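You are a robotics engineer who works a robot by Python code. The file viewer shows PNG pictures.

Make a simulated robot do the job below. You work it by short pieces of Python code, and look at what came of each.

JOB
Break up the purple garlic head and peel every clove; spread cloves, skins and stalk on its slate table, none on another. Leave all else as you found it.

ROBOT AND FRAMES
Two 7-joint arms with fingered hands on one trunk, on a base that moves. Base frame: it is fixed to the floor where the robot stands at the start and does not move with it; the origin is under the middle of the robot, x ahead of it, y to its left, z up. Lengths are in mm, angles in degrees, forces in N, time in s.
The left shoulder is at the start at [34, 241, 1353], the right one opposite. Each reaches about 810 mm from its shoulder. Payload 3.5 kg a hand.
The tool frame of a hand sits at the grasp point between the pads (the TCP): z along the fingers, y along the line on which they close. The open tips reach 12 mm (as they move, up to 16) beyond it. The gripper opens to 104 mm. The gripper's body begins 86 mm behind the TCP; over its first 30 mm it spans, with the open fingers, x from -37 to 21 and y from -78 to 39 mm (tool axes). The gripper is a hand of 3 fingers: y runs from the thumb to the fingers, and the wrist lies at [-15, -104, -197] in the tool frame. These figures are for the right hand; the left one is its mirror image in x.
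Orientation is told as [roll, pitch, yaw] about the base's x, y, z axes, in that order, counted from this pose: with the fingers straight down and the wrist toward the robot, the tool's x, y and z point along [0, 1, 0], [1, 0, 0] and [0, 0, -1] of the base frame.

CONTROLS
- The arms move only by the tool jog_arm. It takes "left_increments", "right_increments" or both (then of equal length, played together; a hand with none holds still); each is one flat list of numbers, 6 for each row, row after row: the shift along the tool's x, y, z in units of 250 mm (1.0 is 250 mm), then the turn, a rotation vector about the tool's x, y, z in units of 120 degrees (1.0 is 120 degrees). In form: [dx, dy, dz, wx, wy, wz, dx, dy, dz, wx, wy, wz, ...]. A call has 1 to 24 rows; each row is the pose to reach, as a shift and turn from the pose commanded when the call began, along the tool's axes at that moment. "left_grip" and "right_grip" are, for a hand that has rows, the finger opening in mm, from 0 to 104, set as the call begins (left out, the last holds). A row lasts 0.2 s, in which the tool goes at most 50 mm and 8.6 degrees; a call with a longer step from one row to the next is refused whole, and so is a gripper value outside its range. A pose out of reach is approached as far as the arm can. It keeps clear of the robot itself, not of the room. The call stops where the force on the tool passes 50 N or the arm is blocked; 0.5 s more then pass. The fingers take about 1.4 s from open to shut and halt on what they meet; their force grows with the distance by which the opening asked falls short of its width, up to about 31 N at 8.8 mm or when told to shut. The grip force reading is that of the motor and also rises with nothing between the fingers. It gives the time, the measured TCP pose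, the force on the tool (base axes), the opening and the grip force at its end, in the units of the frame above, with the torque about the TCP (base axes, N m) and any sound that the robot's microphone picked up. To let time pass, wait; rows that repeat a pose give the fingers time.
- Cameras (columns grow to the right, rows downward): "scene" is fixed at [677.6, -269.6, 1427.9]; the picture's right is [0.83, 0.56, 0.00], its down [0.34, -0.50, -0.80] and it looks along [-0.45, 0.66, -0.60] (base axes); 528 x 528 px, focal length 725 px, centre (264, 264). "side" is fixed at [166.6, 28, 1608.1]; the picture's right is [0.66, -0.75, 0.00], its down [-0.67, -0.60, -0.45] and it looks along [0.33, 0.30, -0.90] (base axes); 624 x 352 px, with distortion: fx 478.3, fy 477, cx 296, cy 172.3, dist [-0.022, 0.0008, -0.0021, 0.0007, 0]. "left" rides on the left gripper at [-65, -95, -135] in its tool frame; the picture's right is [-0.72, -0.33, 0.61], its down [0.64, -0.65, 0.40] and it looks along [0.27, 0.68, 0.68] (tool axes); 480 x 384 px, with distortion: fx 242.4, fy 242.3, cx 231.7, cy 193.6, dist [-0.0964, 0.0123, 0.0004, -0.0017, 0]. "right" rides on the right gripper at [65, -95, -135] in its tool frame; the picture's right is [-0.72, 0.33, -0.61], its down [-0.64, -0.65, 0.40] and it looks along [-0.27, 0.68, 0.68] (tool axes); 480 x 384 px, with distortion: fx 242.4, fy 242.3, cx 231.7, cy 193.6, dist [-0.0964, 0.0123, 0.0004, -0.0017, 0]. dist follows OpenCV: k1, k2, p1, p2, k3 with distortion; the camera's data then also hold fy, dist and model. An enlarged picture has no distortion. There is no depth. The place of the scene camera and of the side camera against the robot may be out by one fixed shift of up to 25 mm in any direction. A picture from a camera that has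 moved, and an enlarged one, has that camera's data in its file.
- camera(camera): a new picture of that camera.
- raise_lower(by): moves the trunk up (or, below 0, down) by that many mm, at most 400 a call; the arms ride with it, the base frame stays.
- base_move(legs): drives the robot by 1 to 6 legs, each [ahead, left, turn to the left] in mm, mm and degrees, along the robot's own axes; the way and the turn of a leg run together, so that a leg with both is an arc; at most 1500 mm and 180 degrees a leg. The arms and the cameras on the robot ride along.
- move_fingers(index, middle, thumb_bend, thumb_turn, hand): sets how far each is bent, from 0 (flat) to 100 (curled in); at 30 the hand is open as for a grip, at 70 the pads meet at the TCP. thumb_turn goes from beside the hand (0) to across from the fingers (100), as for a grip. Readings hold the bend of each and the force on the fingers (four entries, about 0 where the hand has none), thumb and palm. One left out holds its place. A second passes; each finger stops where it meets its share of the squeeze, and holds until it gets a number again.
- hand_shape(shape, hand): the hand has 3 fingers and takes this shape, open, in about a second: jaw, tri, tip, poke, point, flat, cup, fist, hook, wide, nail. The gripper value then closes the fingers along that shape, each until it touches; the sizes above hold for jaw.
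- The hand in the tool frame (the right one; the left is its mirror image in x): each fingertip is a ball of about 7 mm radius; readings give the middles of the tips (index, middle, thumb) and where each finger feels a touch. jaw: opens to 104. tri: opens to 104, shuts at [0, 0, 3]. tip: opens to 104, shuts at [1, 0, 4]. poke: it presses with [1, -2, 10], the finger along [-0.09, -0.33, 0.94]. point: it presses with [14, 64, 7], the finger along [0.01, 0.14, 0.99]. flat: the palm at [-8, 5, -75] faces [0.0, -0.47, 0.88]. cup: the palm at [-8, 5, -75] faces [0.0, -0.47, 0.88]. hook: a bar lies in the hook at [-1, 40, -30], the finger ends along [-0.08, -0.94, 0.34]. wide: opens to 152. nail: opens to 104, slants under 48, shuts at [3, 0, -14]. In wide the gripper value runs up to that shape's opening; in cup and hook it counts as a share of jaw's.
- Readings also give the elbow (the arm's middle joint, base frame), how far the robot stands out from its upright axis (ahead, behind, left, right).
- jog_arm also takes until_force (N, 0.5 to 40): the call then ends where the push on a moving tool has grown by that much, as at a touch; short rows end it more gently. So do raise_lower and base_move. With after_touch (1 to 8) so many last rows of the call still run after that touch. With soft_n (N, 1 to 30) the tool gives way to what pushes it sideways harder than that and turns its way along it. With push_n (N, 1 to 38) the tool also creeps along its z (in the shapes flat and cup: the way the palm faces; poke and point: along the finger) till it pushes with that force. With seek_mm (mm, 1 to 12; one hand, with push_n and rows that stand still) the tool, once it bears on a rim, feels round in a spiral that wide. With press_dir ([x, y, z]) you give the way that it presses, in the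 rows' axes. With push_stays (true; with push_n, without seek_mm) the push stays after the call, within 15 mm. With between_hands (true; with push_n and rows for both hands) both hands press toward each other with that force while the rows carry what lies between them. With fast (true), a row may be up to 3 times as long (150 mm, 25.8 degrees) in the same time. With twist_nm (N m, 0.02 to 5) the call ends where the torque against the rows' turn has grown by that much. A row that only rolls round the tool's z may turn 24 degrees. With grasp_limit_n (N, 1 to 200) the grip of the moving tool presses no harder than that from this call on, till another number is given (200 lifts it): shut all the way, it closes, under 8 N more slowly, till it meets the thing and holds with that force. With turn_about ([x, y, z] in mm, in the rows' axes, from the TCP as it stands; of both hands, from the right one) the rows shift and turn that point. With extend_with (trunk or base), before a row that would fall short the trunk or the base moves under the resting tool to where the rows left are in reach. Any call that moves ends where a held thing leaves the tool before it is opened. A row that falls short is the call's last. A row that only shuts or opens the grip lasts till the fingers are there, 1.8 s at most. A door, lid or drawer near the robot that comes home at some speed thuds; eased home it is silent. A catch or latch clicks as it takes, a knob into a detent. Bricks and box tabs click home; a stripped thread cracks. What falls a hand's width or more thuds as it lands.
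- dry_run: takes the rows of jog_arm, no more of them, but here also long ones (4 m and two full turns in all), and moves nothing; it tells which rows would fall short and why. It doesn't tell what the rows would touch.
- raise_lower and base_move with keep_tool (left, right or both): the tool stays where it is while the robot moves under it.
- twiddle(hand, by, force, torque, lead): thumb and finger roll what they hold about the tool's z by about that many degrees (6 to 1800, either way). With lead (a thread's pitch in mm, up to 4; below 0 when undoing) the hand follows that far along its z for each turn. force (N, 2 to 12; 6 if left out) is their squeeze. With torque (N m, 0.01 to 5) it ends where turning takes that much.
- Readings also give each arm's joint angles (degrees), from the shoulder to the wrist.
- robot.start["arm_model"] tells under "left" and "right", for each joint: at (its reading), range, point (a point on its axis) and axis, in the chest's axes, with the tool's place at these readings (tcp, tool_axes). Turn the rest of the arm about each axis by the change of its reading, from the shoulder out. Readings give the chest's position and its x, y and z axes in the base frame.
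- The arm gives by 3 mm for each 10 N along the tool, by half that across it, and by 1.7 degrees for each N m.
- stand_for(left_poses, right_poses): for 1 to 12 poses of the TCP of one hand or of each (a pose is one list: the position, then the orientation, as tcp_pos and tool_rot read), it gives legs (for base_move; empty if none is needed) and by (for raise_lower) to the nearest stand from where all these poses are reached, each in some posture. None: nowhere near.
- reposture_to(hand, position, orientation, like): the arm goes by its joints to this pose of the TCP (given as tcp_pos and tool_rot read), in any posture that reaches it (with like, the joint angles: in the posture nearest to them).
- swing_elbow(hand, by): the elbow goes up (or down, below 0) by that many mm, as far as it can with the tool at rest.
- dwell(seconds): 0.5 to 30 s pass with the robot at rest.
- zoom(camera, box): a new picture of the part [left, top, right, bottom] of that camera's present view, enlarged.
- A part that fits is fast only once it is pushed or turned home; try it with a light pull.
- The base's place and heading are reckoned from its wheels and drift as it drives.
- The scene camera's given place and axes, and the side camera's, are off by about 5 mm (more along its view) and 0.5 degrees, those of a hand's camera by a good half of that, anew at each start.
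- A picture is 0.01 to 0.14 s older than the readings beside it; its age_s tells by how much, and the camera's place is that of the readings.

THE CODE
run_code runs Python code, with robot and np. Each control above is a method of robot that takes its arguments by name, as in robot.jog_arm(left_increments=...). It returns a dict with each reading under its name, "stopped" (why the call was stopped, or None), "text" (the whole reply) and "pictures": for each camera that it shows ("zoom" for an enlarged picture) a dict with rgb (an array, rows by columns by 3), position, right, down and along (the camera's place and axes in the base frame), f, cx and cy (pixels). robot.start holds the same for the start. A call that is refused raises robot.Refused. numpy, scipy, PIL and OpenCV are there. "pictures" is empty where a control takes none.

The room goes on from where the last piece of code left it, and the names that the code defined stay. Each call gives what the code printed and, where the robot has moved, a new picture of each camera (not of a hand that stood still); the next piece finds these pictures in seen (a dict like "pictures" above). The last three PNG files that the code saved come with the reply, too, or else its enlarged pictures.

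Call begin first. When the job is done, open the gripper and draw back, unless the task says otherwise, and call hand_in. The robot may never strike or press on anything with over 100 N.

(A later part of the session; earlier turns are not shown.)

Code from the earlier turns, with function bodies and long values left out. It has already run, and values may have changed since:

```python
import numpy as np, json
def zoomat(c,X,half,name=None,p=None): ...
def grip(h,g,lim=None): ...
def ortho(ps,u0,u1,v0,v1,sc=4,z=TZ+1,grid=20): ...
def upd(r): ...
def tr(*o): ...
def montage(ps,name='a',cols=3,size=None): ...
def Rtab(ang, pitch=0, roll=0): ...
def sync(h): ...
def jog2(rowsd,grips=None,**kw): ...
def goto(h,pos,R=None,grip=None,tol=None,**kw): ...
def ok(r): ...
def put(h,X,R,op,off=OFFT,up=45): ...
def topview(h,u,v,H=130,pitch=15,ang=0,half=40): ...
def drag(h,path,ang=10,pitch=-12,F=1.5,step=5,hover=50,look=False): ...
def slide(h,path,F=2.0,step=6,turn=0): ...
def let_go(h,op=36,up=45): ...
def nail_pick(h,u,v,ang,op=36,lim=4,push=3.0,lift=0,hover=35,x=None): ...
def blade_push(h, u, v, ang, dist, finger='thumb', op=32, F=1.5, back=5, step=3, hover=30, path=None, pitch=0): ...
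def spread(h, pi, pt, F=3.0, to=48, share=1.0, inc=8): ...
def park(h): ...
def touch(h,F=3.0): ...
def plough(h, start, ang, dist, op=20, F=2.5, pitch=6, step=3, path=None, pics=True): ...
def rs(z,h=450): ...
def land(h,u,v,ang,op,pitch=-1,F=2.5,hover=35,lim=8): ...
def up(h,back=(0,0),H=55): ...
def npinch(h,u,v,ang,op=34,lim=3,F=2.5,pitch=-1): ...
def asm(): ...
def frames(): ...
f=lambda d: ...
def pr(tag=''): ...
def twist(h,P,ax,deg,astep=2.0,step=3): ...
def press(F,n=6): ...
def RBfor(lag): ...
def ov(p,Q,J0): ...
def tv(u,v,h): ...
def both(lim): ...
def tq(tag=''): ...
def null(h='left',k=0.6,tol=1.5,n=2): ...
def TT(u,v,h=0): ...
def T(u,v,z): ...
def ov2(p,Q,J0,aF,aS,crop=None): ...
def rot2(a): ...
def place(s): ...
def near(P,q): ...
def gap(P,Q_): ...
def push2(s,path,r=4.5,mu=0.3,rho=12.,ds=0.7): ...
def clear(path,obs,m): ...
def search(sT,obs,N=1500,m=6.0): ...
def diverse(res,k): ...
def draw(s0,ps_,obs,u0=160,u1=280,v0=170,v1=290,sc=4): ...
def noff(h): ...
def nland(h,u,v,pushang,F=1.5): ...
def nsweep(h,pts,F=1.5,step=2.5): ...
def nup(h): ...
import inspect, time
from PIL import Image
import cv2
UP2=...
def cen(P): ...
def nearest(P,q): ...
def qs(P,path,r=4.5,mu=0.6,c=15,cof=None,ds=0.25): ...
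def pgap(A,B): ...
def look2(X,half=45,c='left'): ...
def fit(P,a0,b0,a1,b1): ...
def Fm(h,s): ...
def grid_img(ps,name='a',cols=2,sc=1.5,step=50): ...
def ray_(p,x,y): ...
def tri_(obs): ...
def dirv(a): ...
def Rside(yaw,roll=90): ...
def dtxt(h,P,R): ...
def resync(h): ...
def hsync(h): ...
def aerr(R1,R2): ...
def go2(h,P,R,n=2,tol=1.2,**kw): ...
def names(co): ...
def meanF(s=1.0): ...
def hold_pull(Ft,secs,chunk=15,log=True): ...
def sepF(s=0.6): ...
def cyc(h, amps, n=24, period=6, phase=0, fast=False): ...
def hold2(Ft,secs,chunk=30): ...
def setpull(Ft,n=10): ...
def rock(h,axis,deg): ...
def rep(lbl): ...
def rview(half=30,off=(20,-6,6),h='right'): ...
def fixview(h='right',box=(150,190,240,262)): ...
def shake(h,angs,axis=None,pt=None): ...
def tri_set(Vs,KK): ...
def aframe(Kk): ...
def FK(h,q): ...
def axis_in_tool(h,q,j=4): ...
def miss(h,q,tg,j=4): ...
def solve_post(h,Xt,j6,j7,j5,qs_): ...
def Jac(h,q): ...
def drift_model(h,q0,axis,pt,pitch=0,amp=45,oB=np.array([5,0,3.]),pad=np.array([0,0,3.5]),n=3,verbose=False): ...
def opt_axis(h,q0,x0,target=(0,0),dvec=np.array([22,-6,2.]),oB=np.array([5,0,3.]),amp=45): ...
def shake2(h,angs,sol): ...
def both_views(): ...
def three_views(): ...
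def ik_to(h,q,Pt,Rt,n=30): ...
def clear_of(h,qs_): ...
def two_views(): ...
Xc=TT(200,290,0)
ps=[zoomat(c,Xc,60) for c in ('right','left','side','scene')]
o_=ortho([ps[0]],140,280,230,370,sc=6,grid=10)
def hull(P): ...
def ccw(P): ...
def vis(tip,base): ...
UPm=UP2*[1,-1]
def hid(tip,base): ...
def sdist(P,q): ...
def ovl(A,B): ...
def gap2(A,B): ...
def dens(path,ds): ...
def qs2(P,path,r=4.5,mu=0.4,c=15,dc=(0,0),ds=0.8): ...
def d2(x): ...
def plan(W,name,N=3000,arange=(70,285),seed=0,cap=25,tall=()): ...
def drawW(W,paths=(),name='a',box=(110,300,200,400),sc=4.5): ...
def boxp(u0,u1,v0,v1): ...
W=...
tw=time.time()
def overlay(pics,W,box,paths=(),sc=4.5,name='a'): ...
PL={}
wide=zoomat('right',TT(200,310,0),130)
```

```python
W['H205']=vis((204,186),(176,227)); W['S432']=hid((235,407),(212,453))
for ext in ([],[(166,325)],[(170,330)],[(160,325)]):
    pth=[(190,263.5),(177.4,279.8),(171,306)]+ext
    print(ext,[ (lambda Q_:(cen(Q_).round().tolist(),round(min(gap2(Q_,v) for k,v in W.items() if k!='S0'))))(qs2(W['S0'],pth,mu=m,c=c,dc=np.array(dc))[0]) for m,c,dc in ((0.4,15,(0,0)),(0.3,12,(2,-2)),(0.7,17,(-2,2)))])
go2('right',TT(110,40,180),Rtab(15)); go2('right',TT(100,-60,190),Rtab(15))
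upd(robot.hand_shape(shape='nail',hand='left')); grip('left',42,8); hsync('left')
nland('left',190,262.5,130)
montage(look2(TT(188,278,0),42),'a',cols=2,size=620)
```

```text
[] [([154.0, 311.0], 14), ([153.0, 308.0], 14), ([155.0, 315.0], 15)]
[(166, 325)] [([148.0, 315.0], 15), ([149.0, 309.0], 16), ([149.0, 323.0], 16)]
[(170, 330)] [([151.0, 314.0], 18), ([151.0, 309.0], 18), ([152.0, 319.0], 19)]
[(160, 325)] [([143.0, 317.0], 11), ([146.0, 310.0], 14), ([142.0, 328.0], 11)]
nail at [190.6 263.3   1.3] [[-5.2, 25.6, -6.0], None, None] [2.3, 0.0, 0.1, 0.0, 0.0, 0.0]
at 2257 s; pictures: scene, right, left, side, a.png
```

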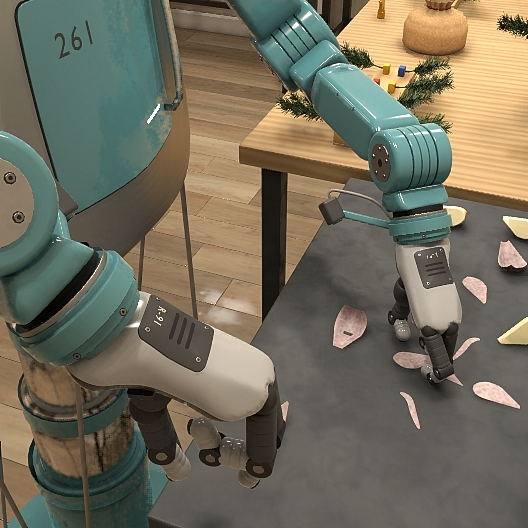

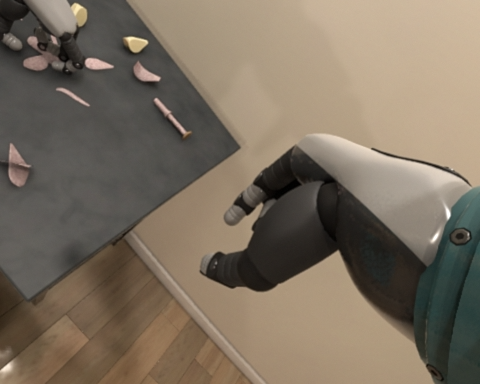

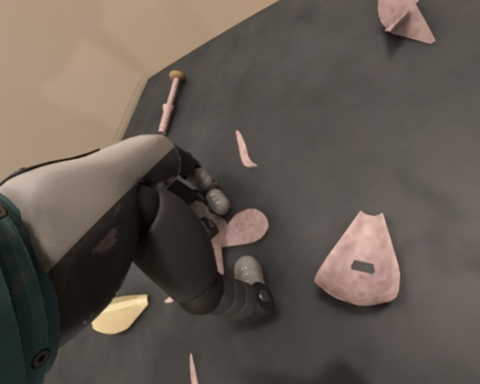

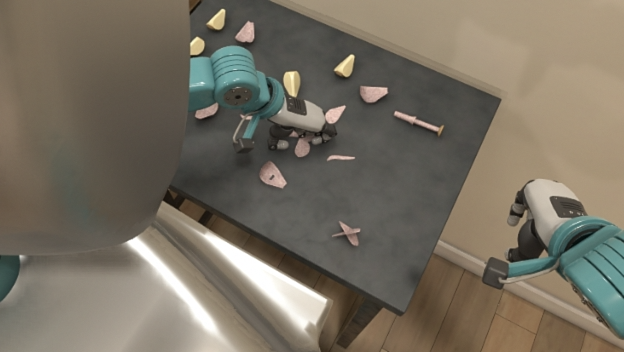

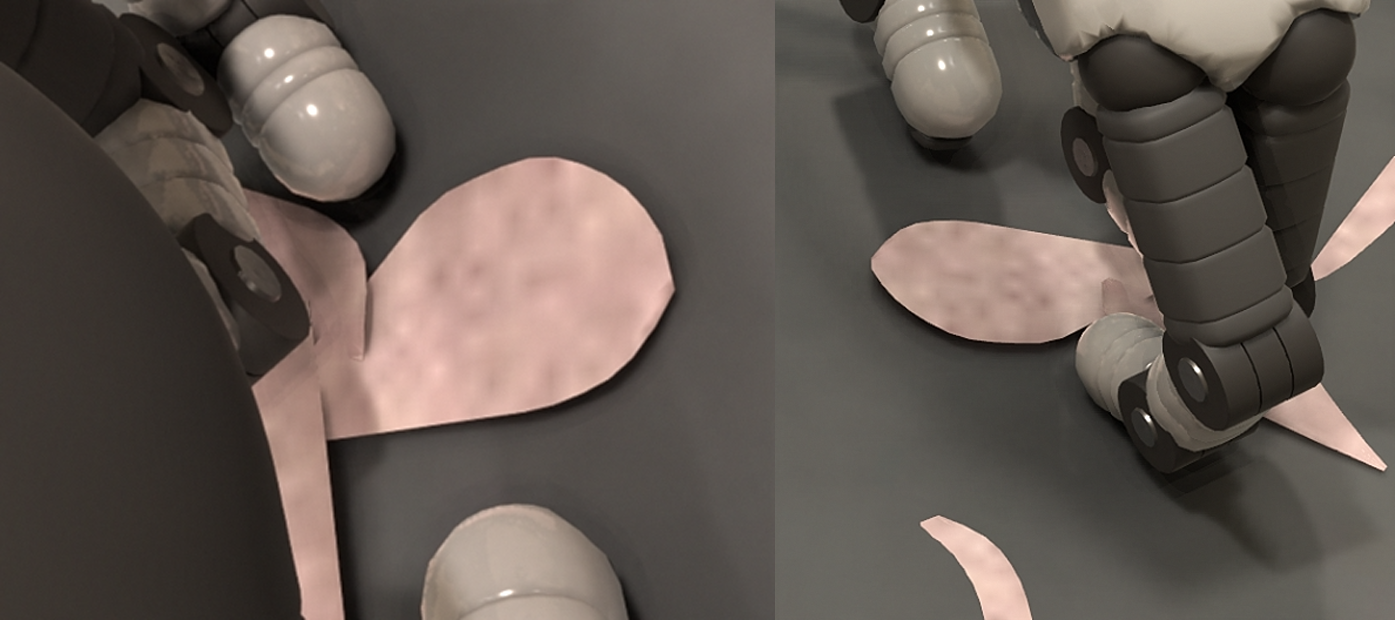

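```python
nsweep('left',[(182,272.5,130)])
ims=look2(TT(183,285,0),42)
nsweep('left',[(176,282,125)])
ims+=look2(TT(180,290,0),42)
montage(ims,'a',cols=2,size=540)
```

```text
nail at [183.4 272.7  -1.1] [[-4.9, 25.2, -5.7], None, None] [1.7, 0.0, 0.0, 0.1, 0.1, 0.1] None
nail at [178.2 283.2  -2.2] [[-6.1, 23.7, -5.9], None, None] [0.6, 0.0, 0.0, 0.0, 0.0, 0.0] None
at 2260 s; pictures: scene, left, side, a.png
```

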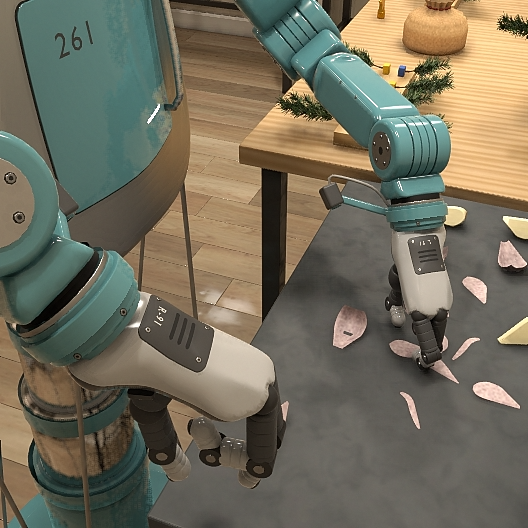

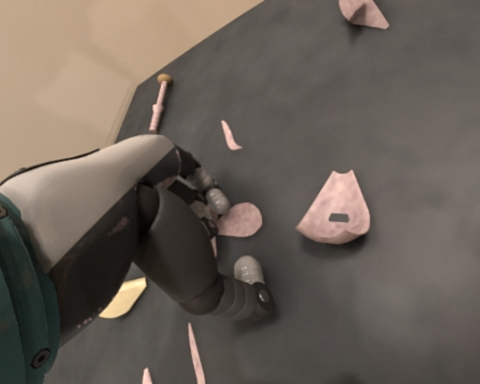

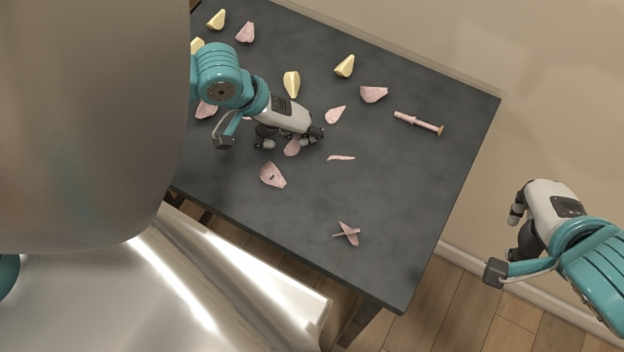

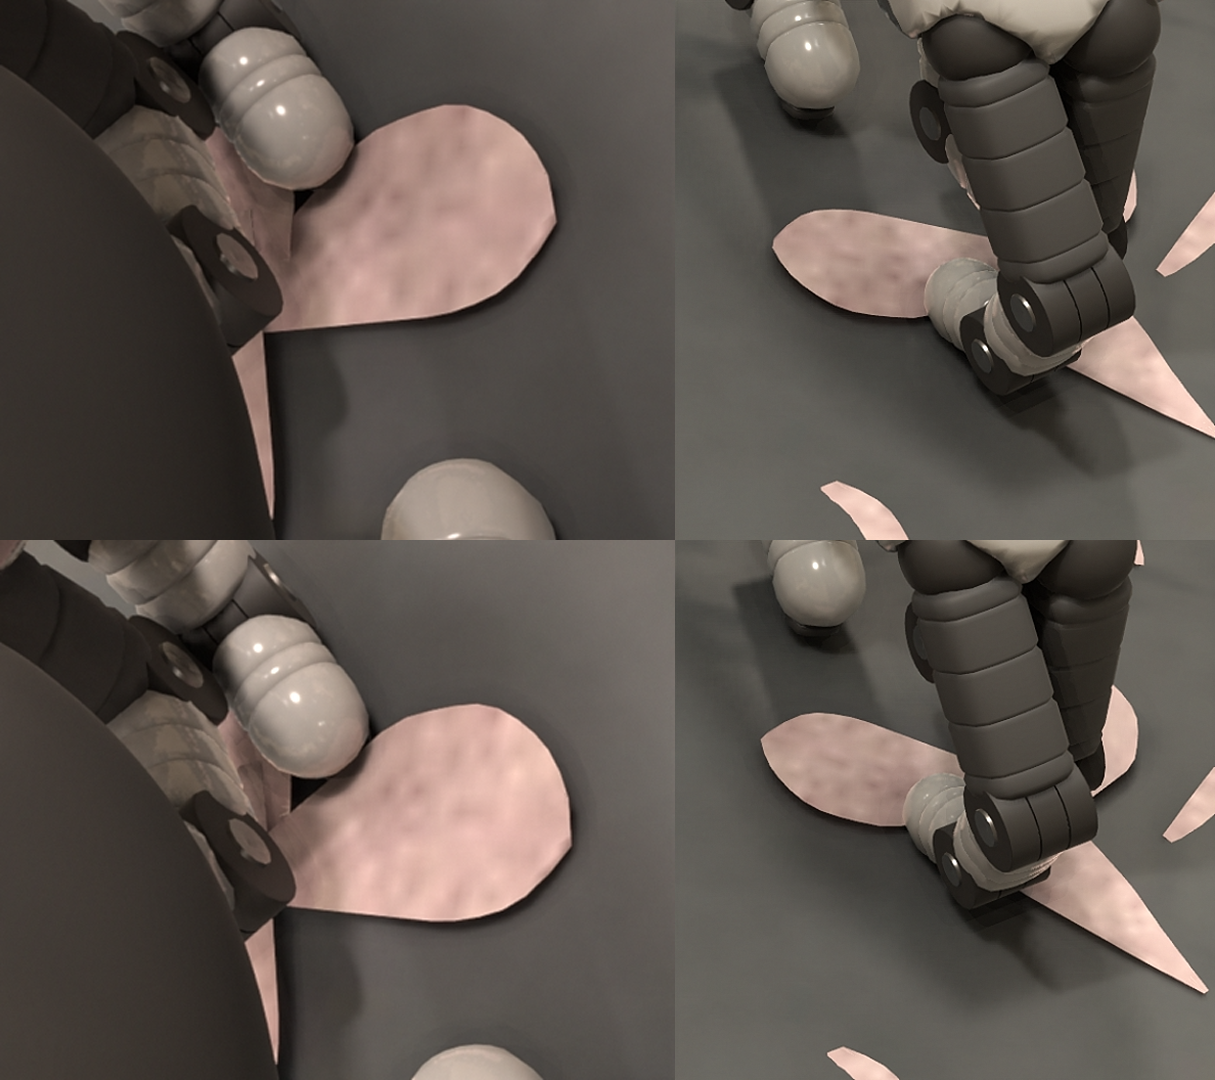

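```python
nsweep('left',[(170,294,120)])
ims=look2(TT(175,300,0),45)
nsweep('left',[(165,310,112)])
ims+=look2(TT(172,308,0),48)
montage(ims,'a',cols=2,size=540)
```

```text
nail at [170.6 295.1   0.1] [[-6.1, 23.7, -5.9], None, None] [0.1, 0.1, 0.0, 0.0, 0.1, 0.1] None
nail at [165.9 309.7  -0.7] [[-4.4, 23.7, -5.8], None, None] [2.3, 0.0, 0.0, 0.1, 0.0, 0.1] None
at 2264 s; pictures: scene, left, side, a.png
```

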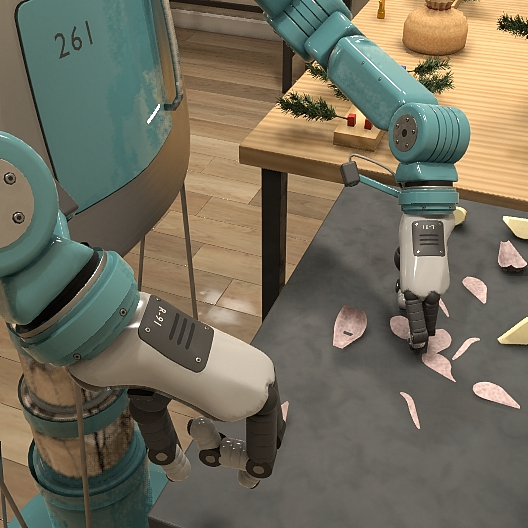

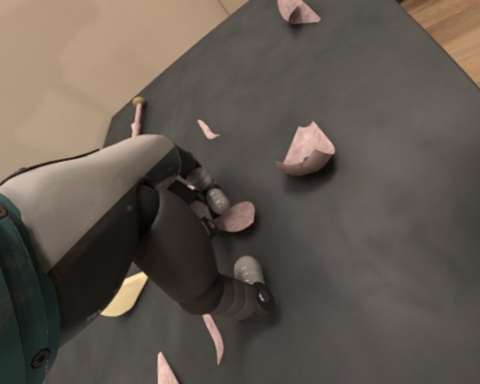

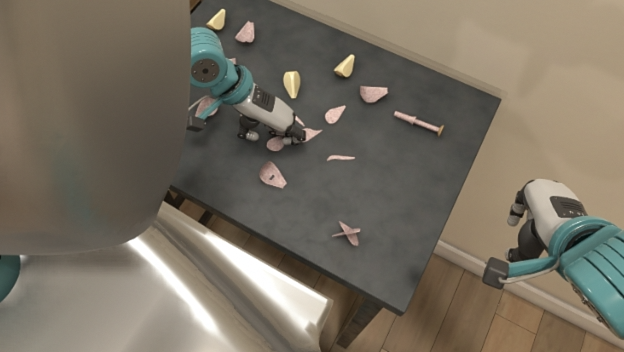

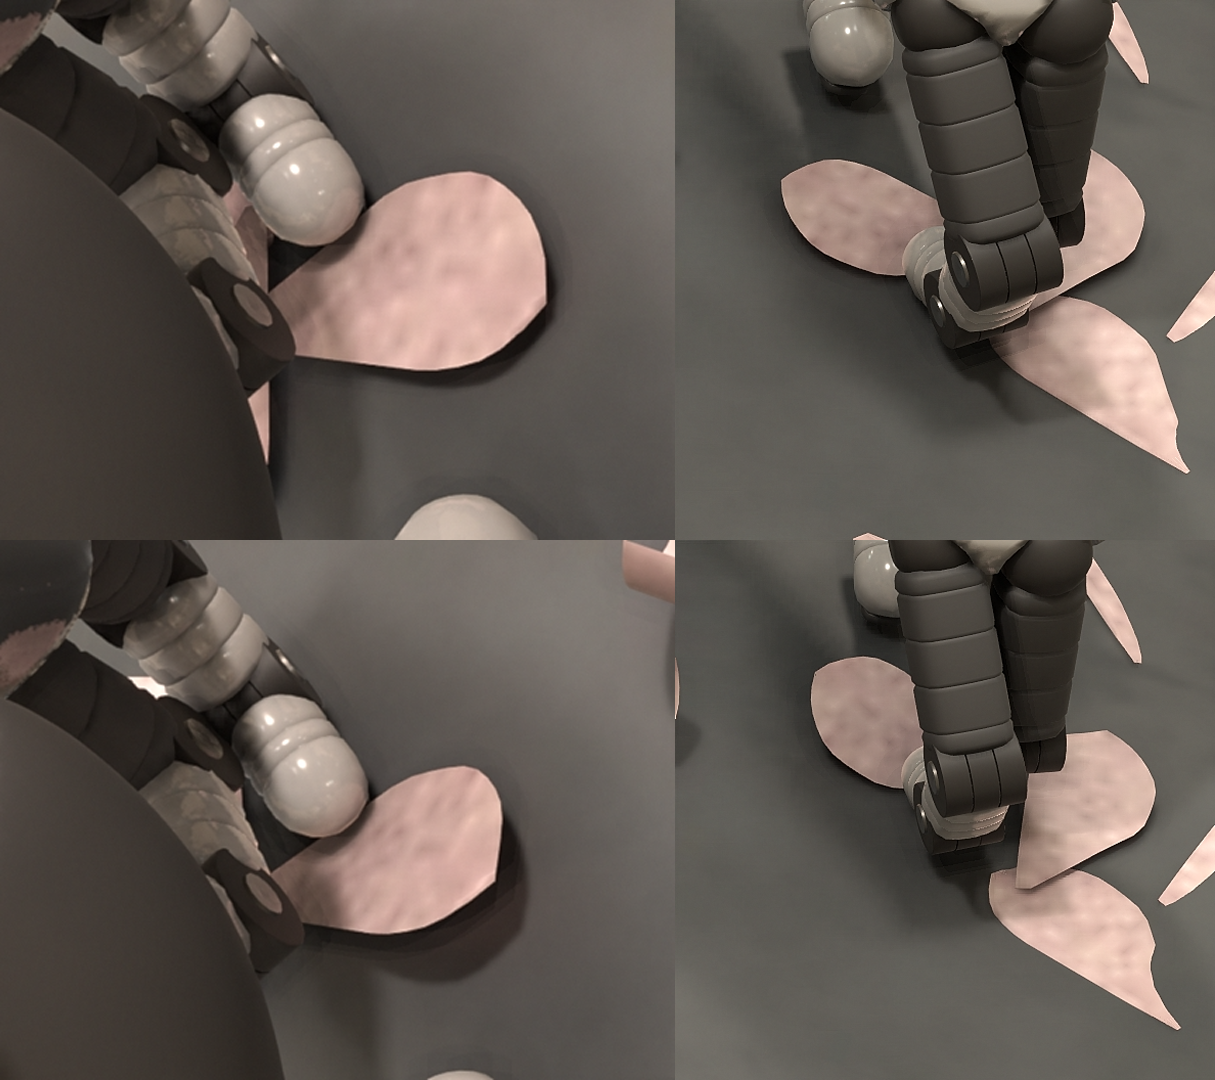

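```python
nup('left')
hsync('left'); go2('left',TT(190,420,140),Rtab(-60))
def tv(box=(110,290,220,400),cams=('left','scene'),paths=(),Wd=None,sc=5):
    Xc=TT((box[0]+box[1])/2,(box[2]+box[3])/2,0); half=max(box[1]-box[0],box[3]-box[2])*0.62
    ps=[zoomat(c,Xc,half) for c in cams]
    overlay(ps,Wd if Wd is not None else {},box,paths,sc=sc); return ps
ps=tv()
```

```text
at 2268 s; pictures: scene, left, side, a.png
```

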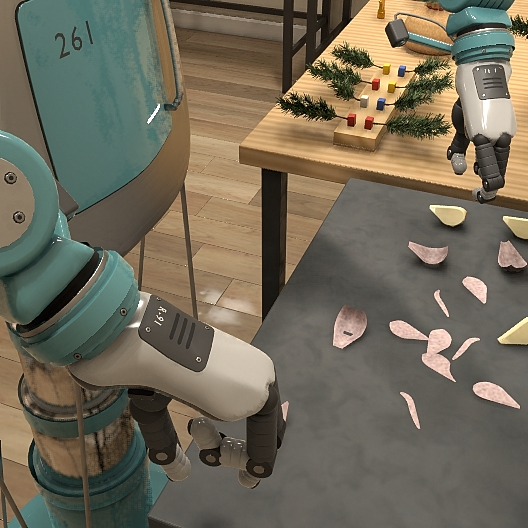

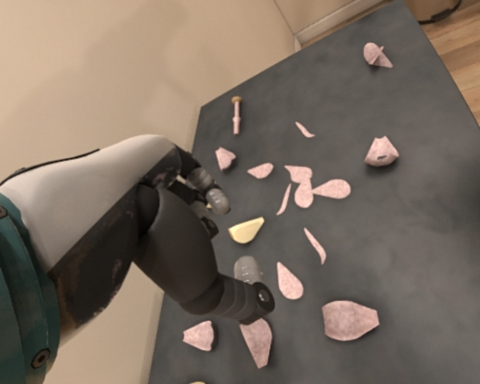

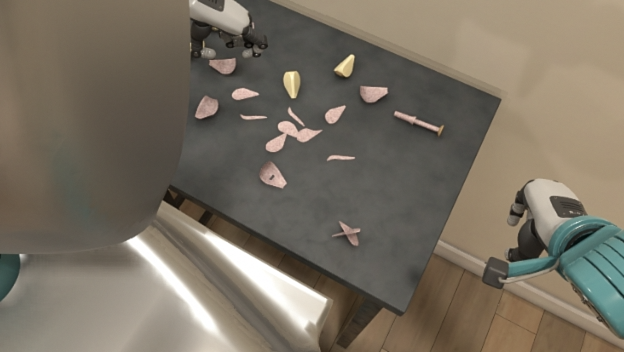

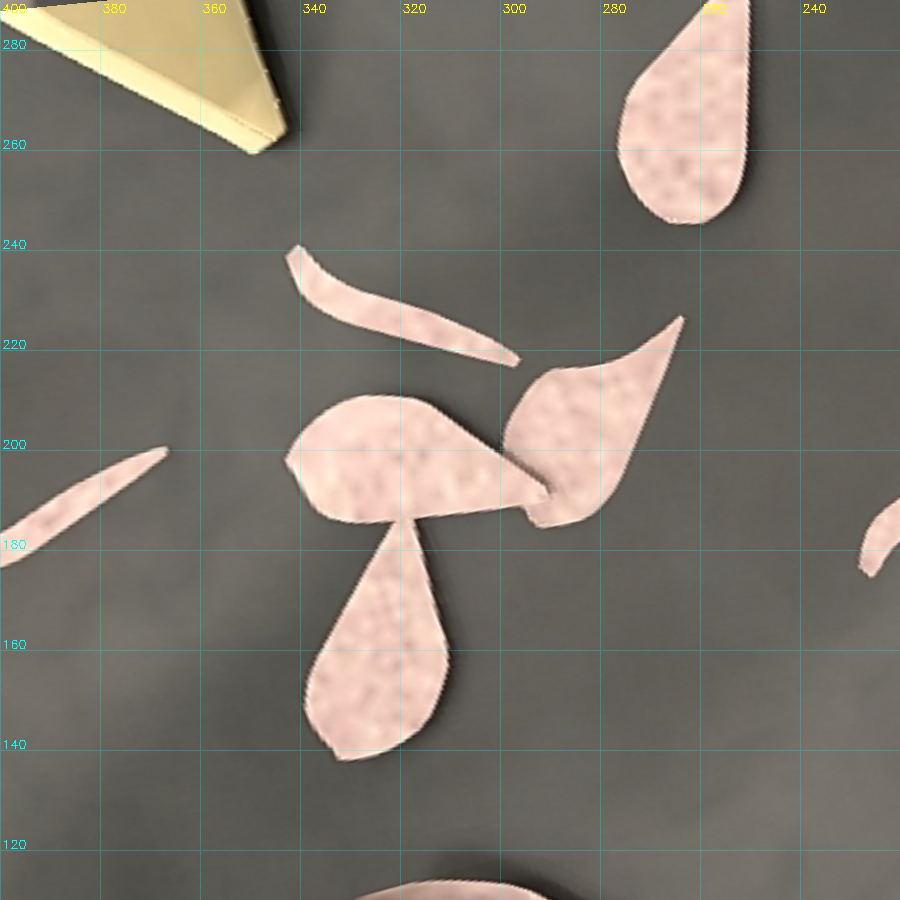

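```python
W['S0']=vis((186.5,319),(138,331)); W['S2']=hid((191.5,290),(198,342.5)); W['S1']=hid((226,263),(184.5,292.5))
PL={}
PL['S0']=plan(W,'S0',N=2500,arange=(80,200),tall=('shell','clove'),cap=30)
W2=dict(W); W2['S0']=qs2(W['S0'],PL['S0'][0][1])[0]
for nm in ('S1','S2'): PL[nm]=plan(W2,nm,N=5000,tall=('shell','clove'))
for nm in PL:
    print(nm,len(PL[nm]))
    for x in PL[nm][:4]: print('  ',x[0],np.array(x[1]).tolist(),x[2:])
overlay(ps,W,(100,290,200,420),[(nm,PL[nm][0][1]) for nm in PL if PL[nm]])
```

```text
S0 267
   28.0 [[167.4, 301.3], [164.5, 322.2], [141.7, 345.0]] (98, 135)
   25.2 [[173.0, 306.5], [154.9, 322.6], [137.9, 345.0]] (138, 127)
   23.1 [[167.4, 305.0], [161.6, 326.3], [157.4, 342.1]] (105, 105)
   23.1 [[168.1, 301.8], [165.6, 320.5], [151.0, 343.9]] (97, 122)
S1 69
   19.2 [[225.7, 287.5], [205.2, 286.1], [174.9, 275.2]] (184, 200)
   18.7 [[223.1, 291.1], [206.2, 282.2], [180.1, 276.9]] (208, 191)
   17.6 [[225.7, 287.5], [204.7, 288.9], [180.3, 278.3]] (176, 203)
   16.0 [[224.9, 289.9], [207.0, 286.7], [182.9, 278.0]] (190, 200)
S2 7
   8.5 [[216.7, 336.3], [208.9, 316.9], [183.7, 303.2]] (248, 208)
   7.4 [[216.8, 334.0], [206.2, 318.9], [180.1, 304.2]] (235, 209)
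   1.5 [[217.8, 335.3], [209.1, 315.7], [197.4, 308.3]] (246, 212)
   -0.6 [[216.8, 340.2], [210.0, 319.3], [198.6, 309.2]] (252, 221)
at 2268 s; pictures: a.png
```

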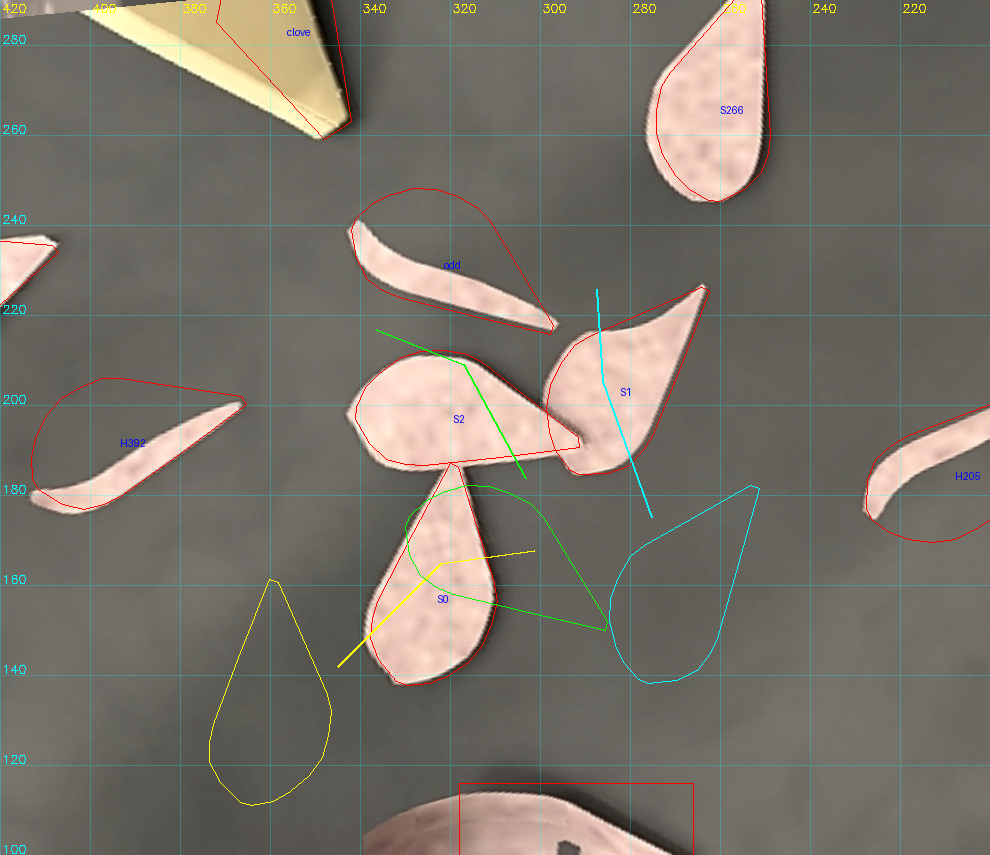

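```python
hsync('left')
nland('left',167,301,102)
nsweep('left',[(163.5,322,105)])
ims=look2(TT(155,335,0),48)
nsweep('left',[(143,345,132)])
ims+=look2(TT(140,350,0),48)
nup('left')
montage(ims,'b',cols=2,size=420)
hsync('left'); go2('left',TT(190,440,140),Rtab(-60))
ps=tv((80,290,220,430),sc=4.2)
```

```text
nail at [167.7 300.2  -0.2] [[-4.9, 25.1, -5.6], None, None] [2.3, 0.0, 0.0, 0.0, 0.0, 0.1]
nail at [163.1 320.9  -0.3] [[-5.5, 25.4, -5.8], None, None] [2.1, 0.0, 0.0, 0.0, 0.0, 0.1] None
nail at [141.6 345.5   0.8] [[-2.8, 24.9, -5.9], None, None] [0.6, 0.1, 0.1, 0.0, 0.1, 0.1] None
at 2284 s; pictures: scene, left, side, b.png, a.png
```

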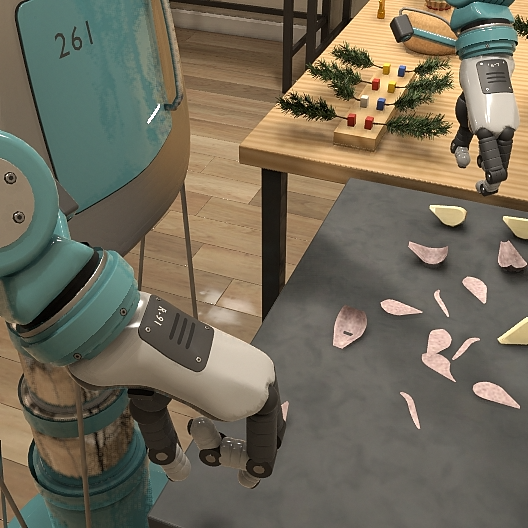

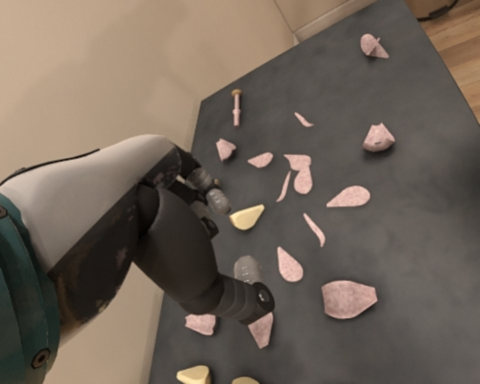

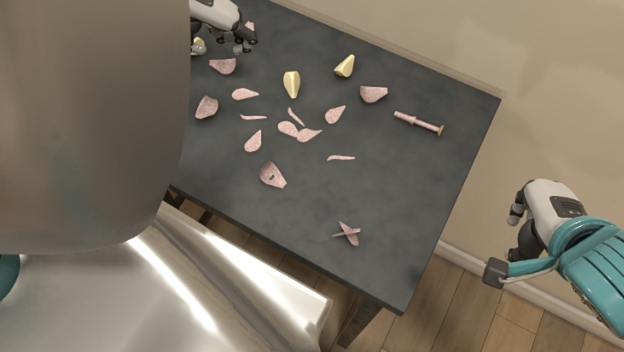

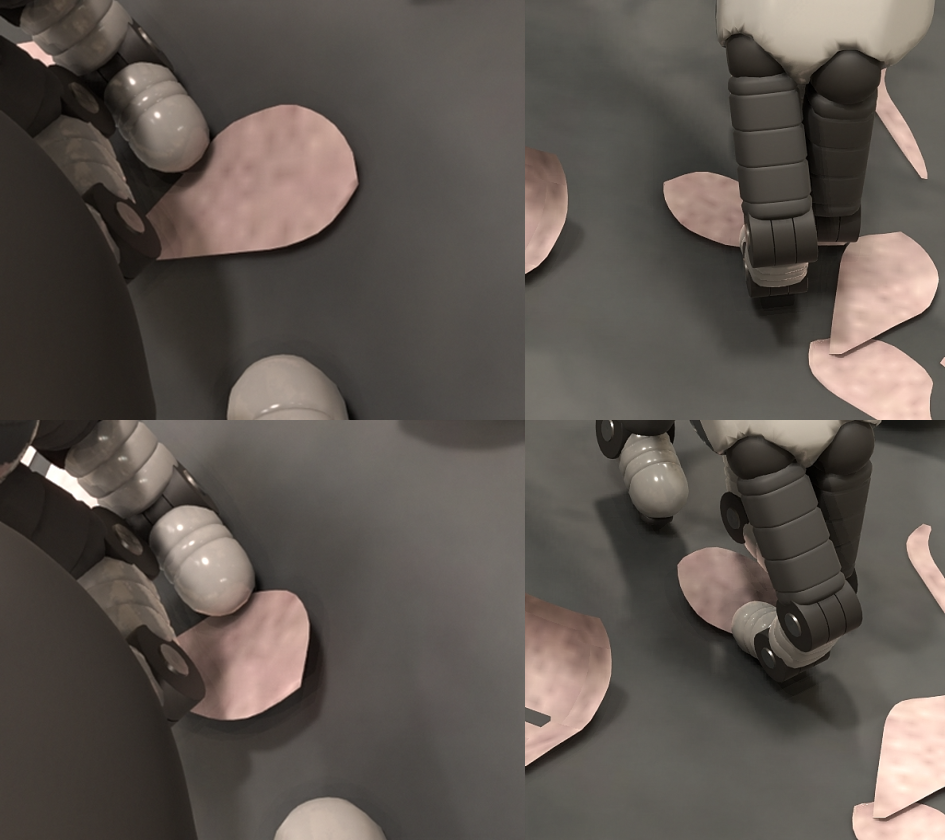

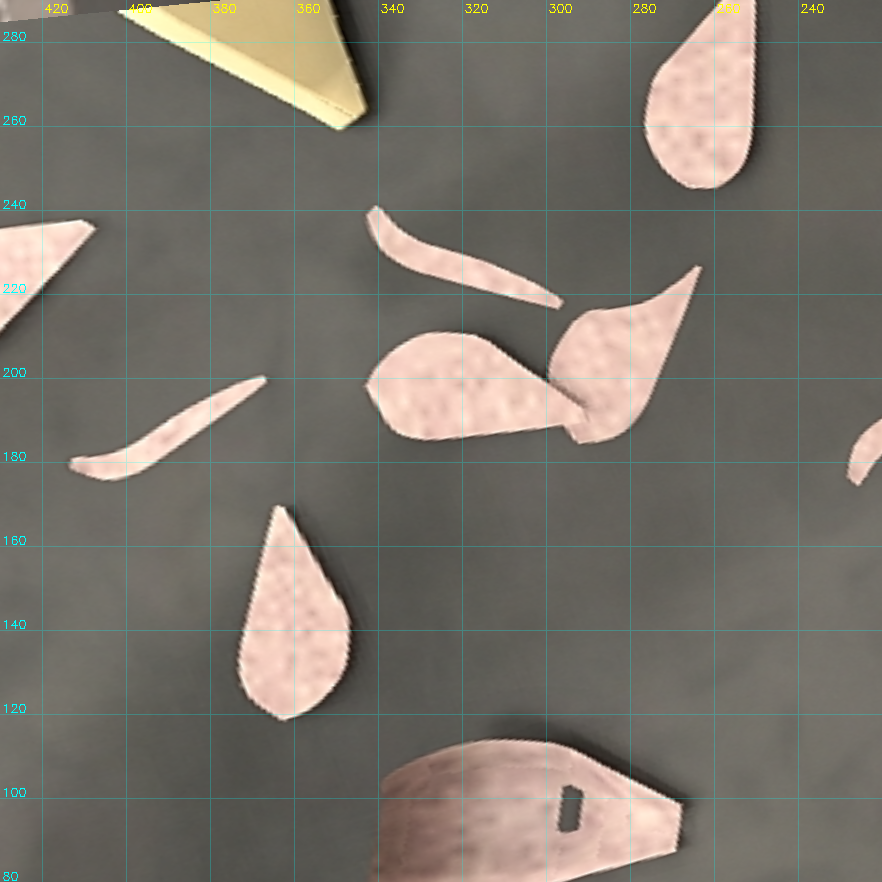

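```python
W['S0']=vis((169.5,363),(119,362))
for pth in ([(212,306),(190,310),(170,316)],[(212,306),(192,313),(172,320)],[(212,306),(195,314),(175,318)],[(212,306),(195,315),(165,318)],[(212,306),(198,314),(170,322)]):
    o_=[]
    for m,c,dc in ((0.4,15,(0,0)),(0.3,12,(2,-2)),(0.7,17,(-2,2))):
        Q_=qs2(W['S2'],pth,mu=m,c=c,dc=np.array(dc))[0]; gs={k:round(gap2(Q_,v)) for k,v in W.items() if k!='S2'}; k_=min(gs,key=gs.get); o_.append((cen(Q_).round().tolist(),k_,gs[k_]))
    print(pth,o_)
print({k:round(sdist(v,np.array([212,306.]))[0],1) for k,v in W.items() if k in('S1','S2','odd')})
hsync('left')
nland('left',212,306,160)
montage(look2(TT(203,305,0),42),'a',cols=2,size=620)
```

```text
[(212, 306), (190, 310), (170, 316)] [([180.0, 334.0], 'S0', 17), ([187.0, 333.0], 'H392', 16), ([173.0, 334.0], 'S0', 14)]
[(212, 306), (192, 313), (172, 320)] [([176.0, 338.0], 'S0', 11), ([183.0, 337.0], 'H392', 13), ([171.0, 337.0], 'S0', 8)]
[(212, 306), (195, 314), (175, 318)] [([177.0, 336.0], 'S0', 12), ([182.0, 337.0], 'H392', 13), ([172.0, 335.0], 'S0', 10)]
[(212, 306), (195, 315), (165, 318)] [([176.0, 337.0], 'S0', 11), ([182.0, 337.0], 'H392', 13), ([171.0, 336.0], 'S0', 9)]
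[(212, 306), (198, 314), (170, 322)] [([174.0, 340.0], 'S0', 7), ([180.0, 340.0], 'H392', 11), ([168.0, 339.0], 'S0', 5)]
{'S1': np.float64(10.9), 'S2': np.float64(6.2), 'odd': np.float64(5.5)}
nail at [214.6 305.8  -0.3] [[-4.2, 31.6, -7.7], None, None] [1.5, 0.0, 0.0, 0.0, 0.0, 0.0]
at 2291 s; pictures: scene, left, side, a.png
```

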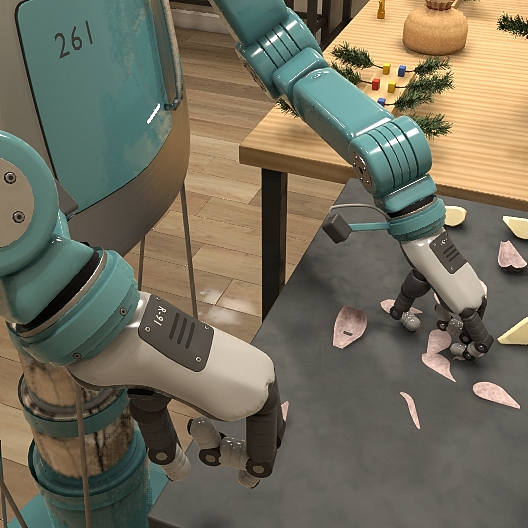

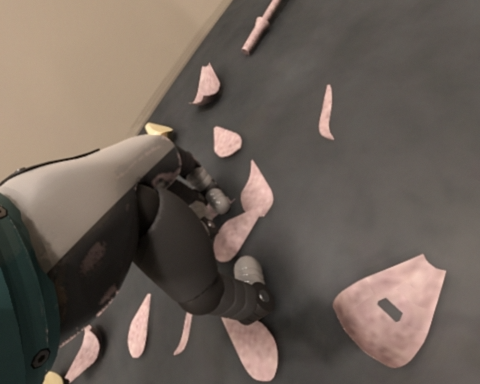

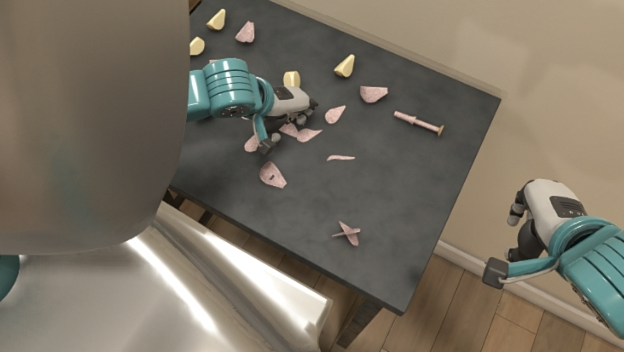

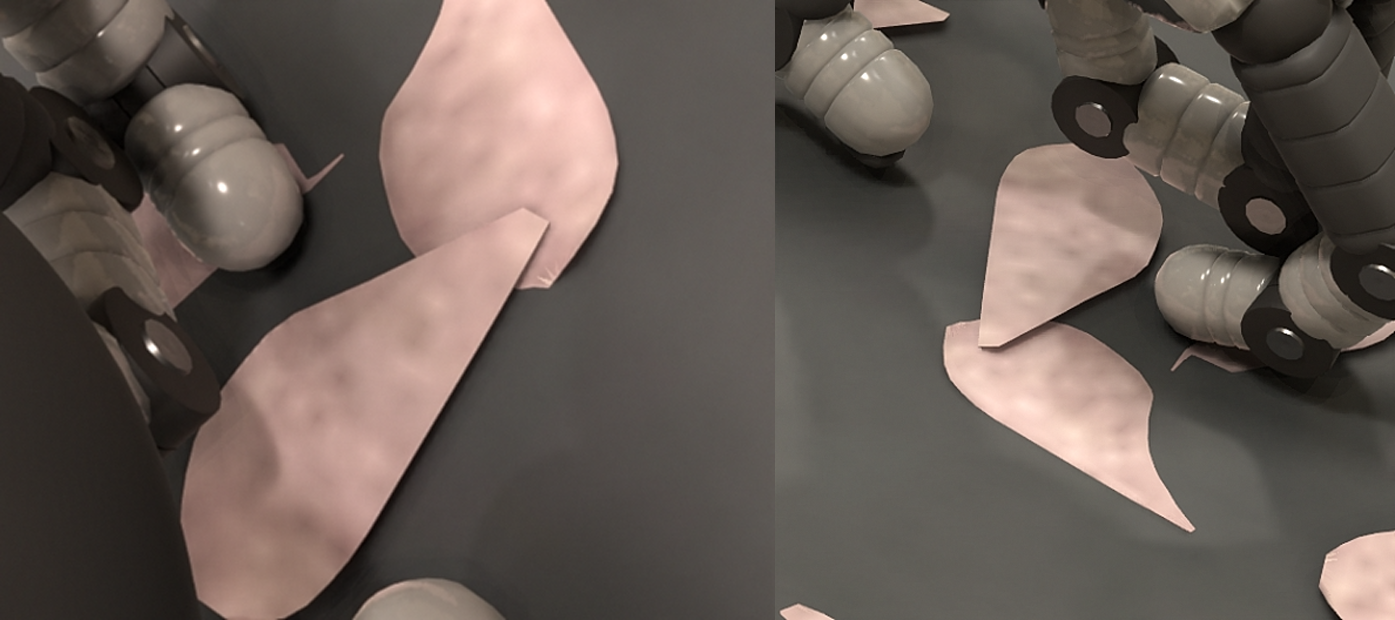

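```python
nup('left'); hsync('left')
ps=tv((150,270,250,370),sc=6)
import shutil; shutil.copy('a.png','b.png')
```

```text
at 2294 s; pictures: scene, left, side, a.png, b.png
```

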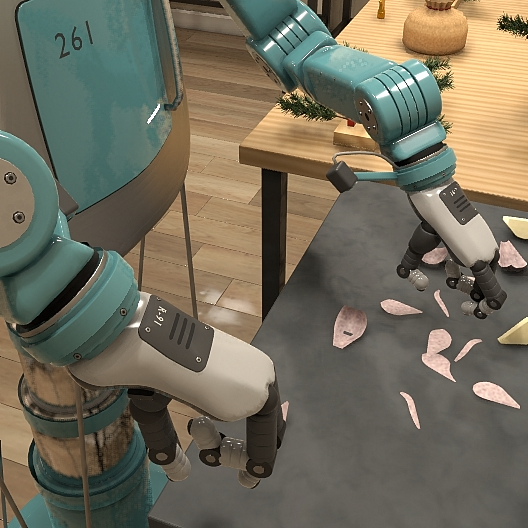

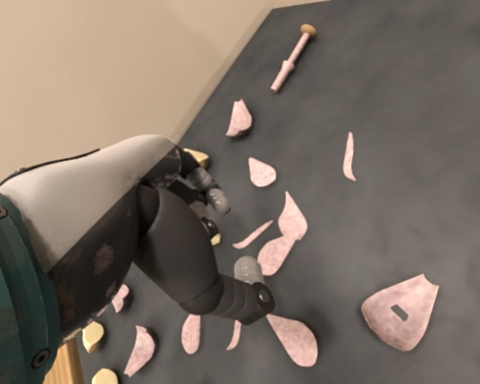

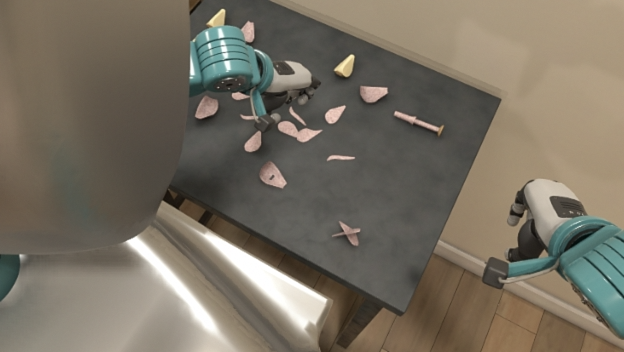

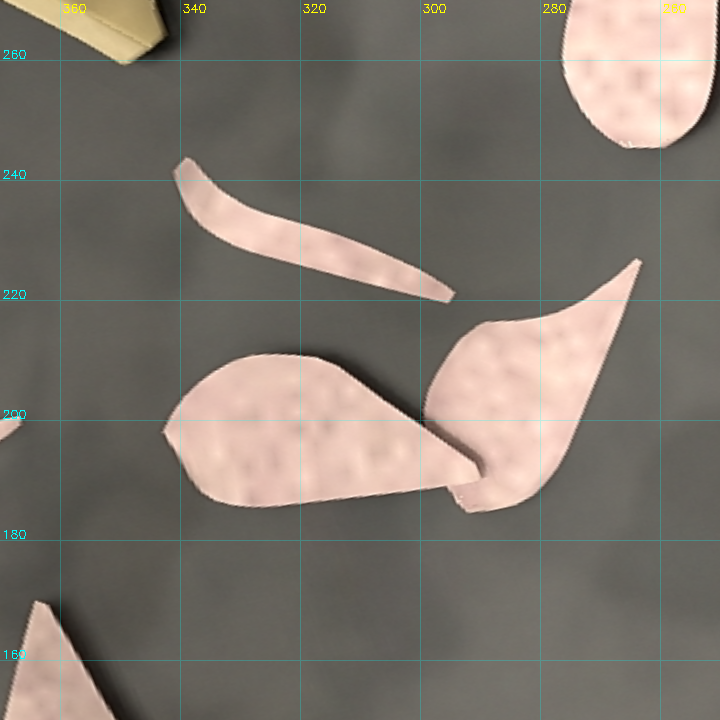

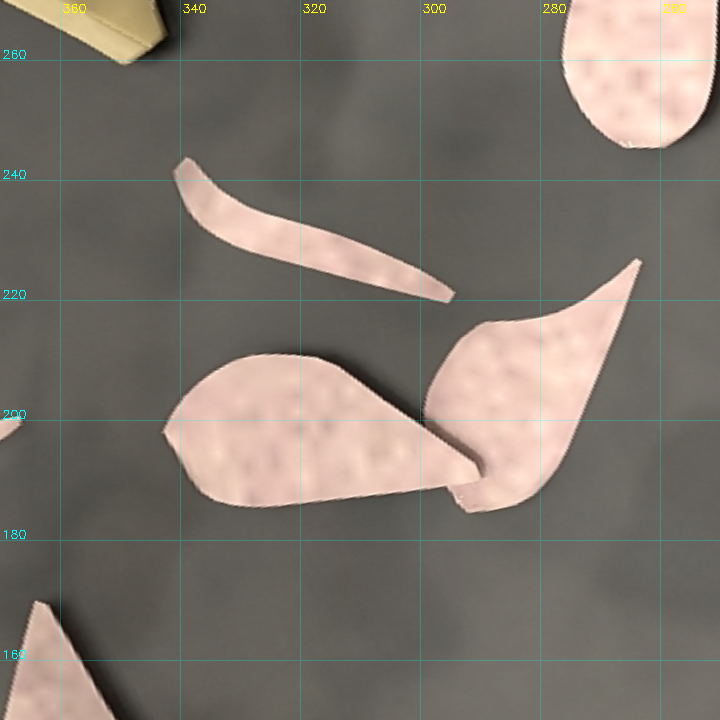

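```python
W['odd']=hid((220.5,295),(243,340))
nland('left',210.5,306,160)
montage(look2(TT(203,305,0),42),'a',cols=2,size=560)
```

```text
nail at [212.1 305.7   0.8] [[-5.1, 23.5, -6.1], None, None] [2.6, 0.0, 0.0, 0.1, 0.1, 0.0]
at 2300 s; pictures: scene, left, side, a.png
```

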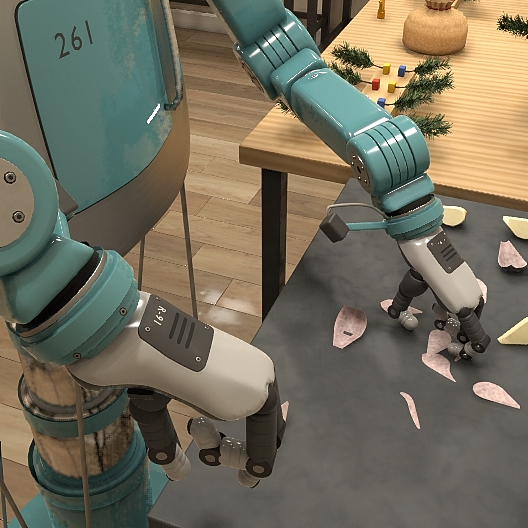

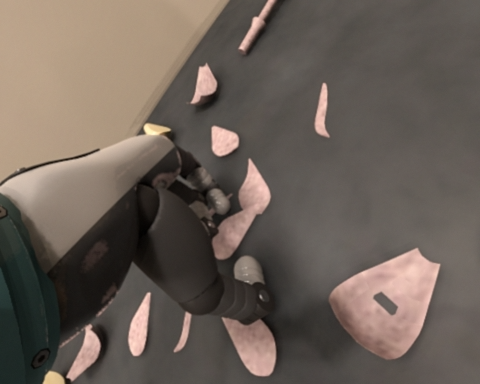

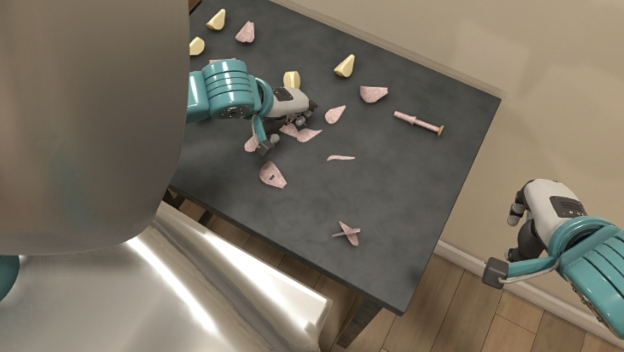

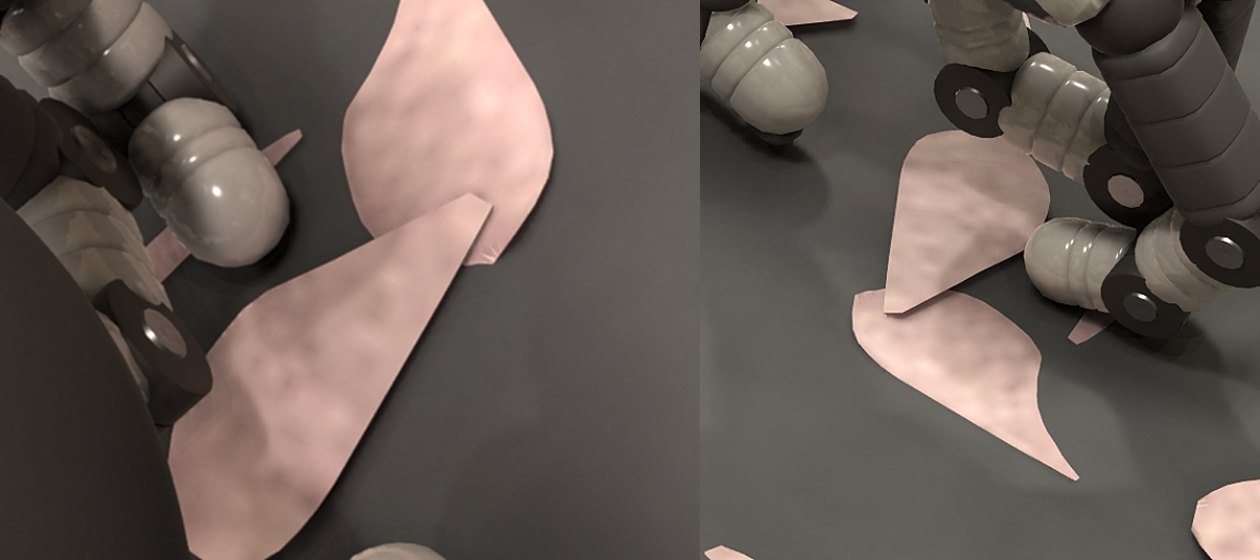

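```python
nsweep('left',[(196,311,165)])
ims=look2(TT(195,308,0),45)
nsweep('left',[(174,313,172)])
ims+=look2(TT(185,312,0),48)
nup('left')
montage(ims,'b',cols=2,size=420)
hsync('left'); go2('left',TT(190,440,140),Rtab(-60))
ps=tv((100,290,220,410),sc=4.2)
```

```text
nail at [196.9 310.2  -0.7] [[-5.1, 24.4, -7.0], None, None] [0.4, 0.0, 0.0, 0.1, 0.0, 0.0] None
nail at [174.4 313.8  -1.2] [[-3.2, 24.0, -6.4], None, None] [3.0, 0.0, 0.0, 0.0, 0.1, 0.1] None
at 2310 s; pictures: scene, left, side, b.png, a.png
```

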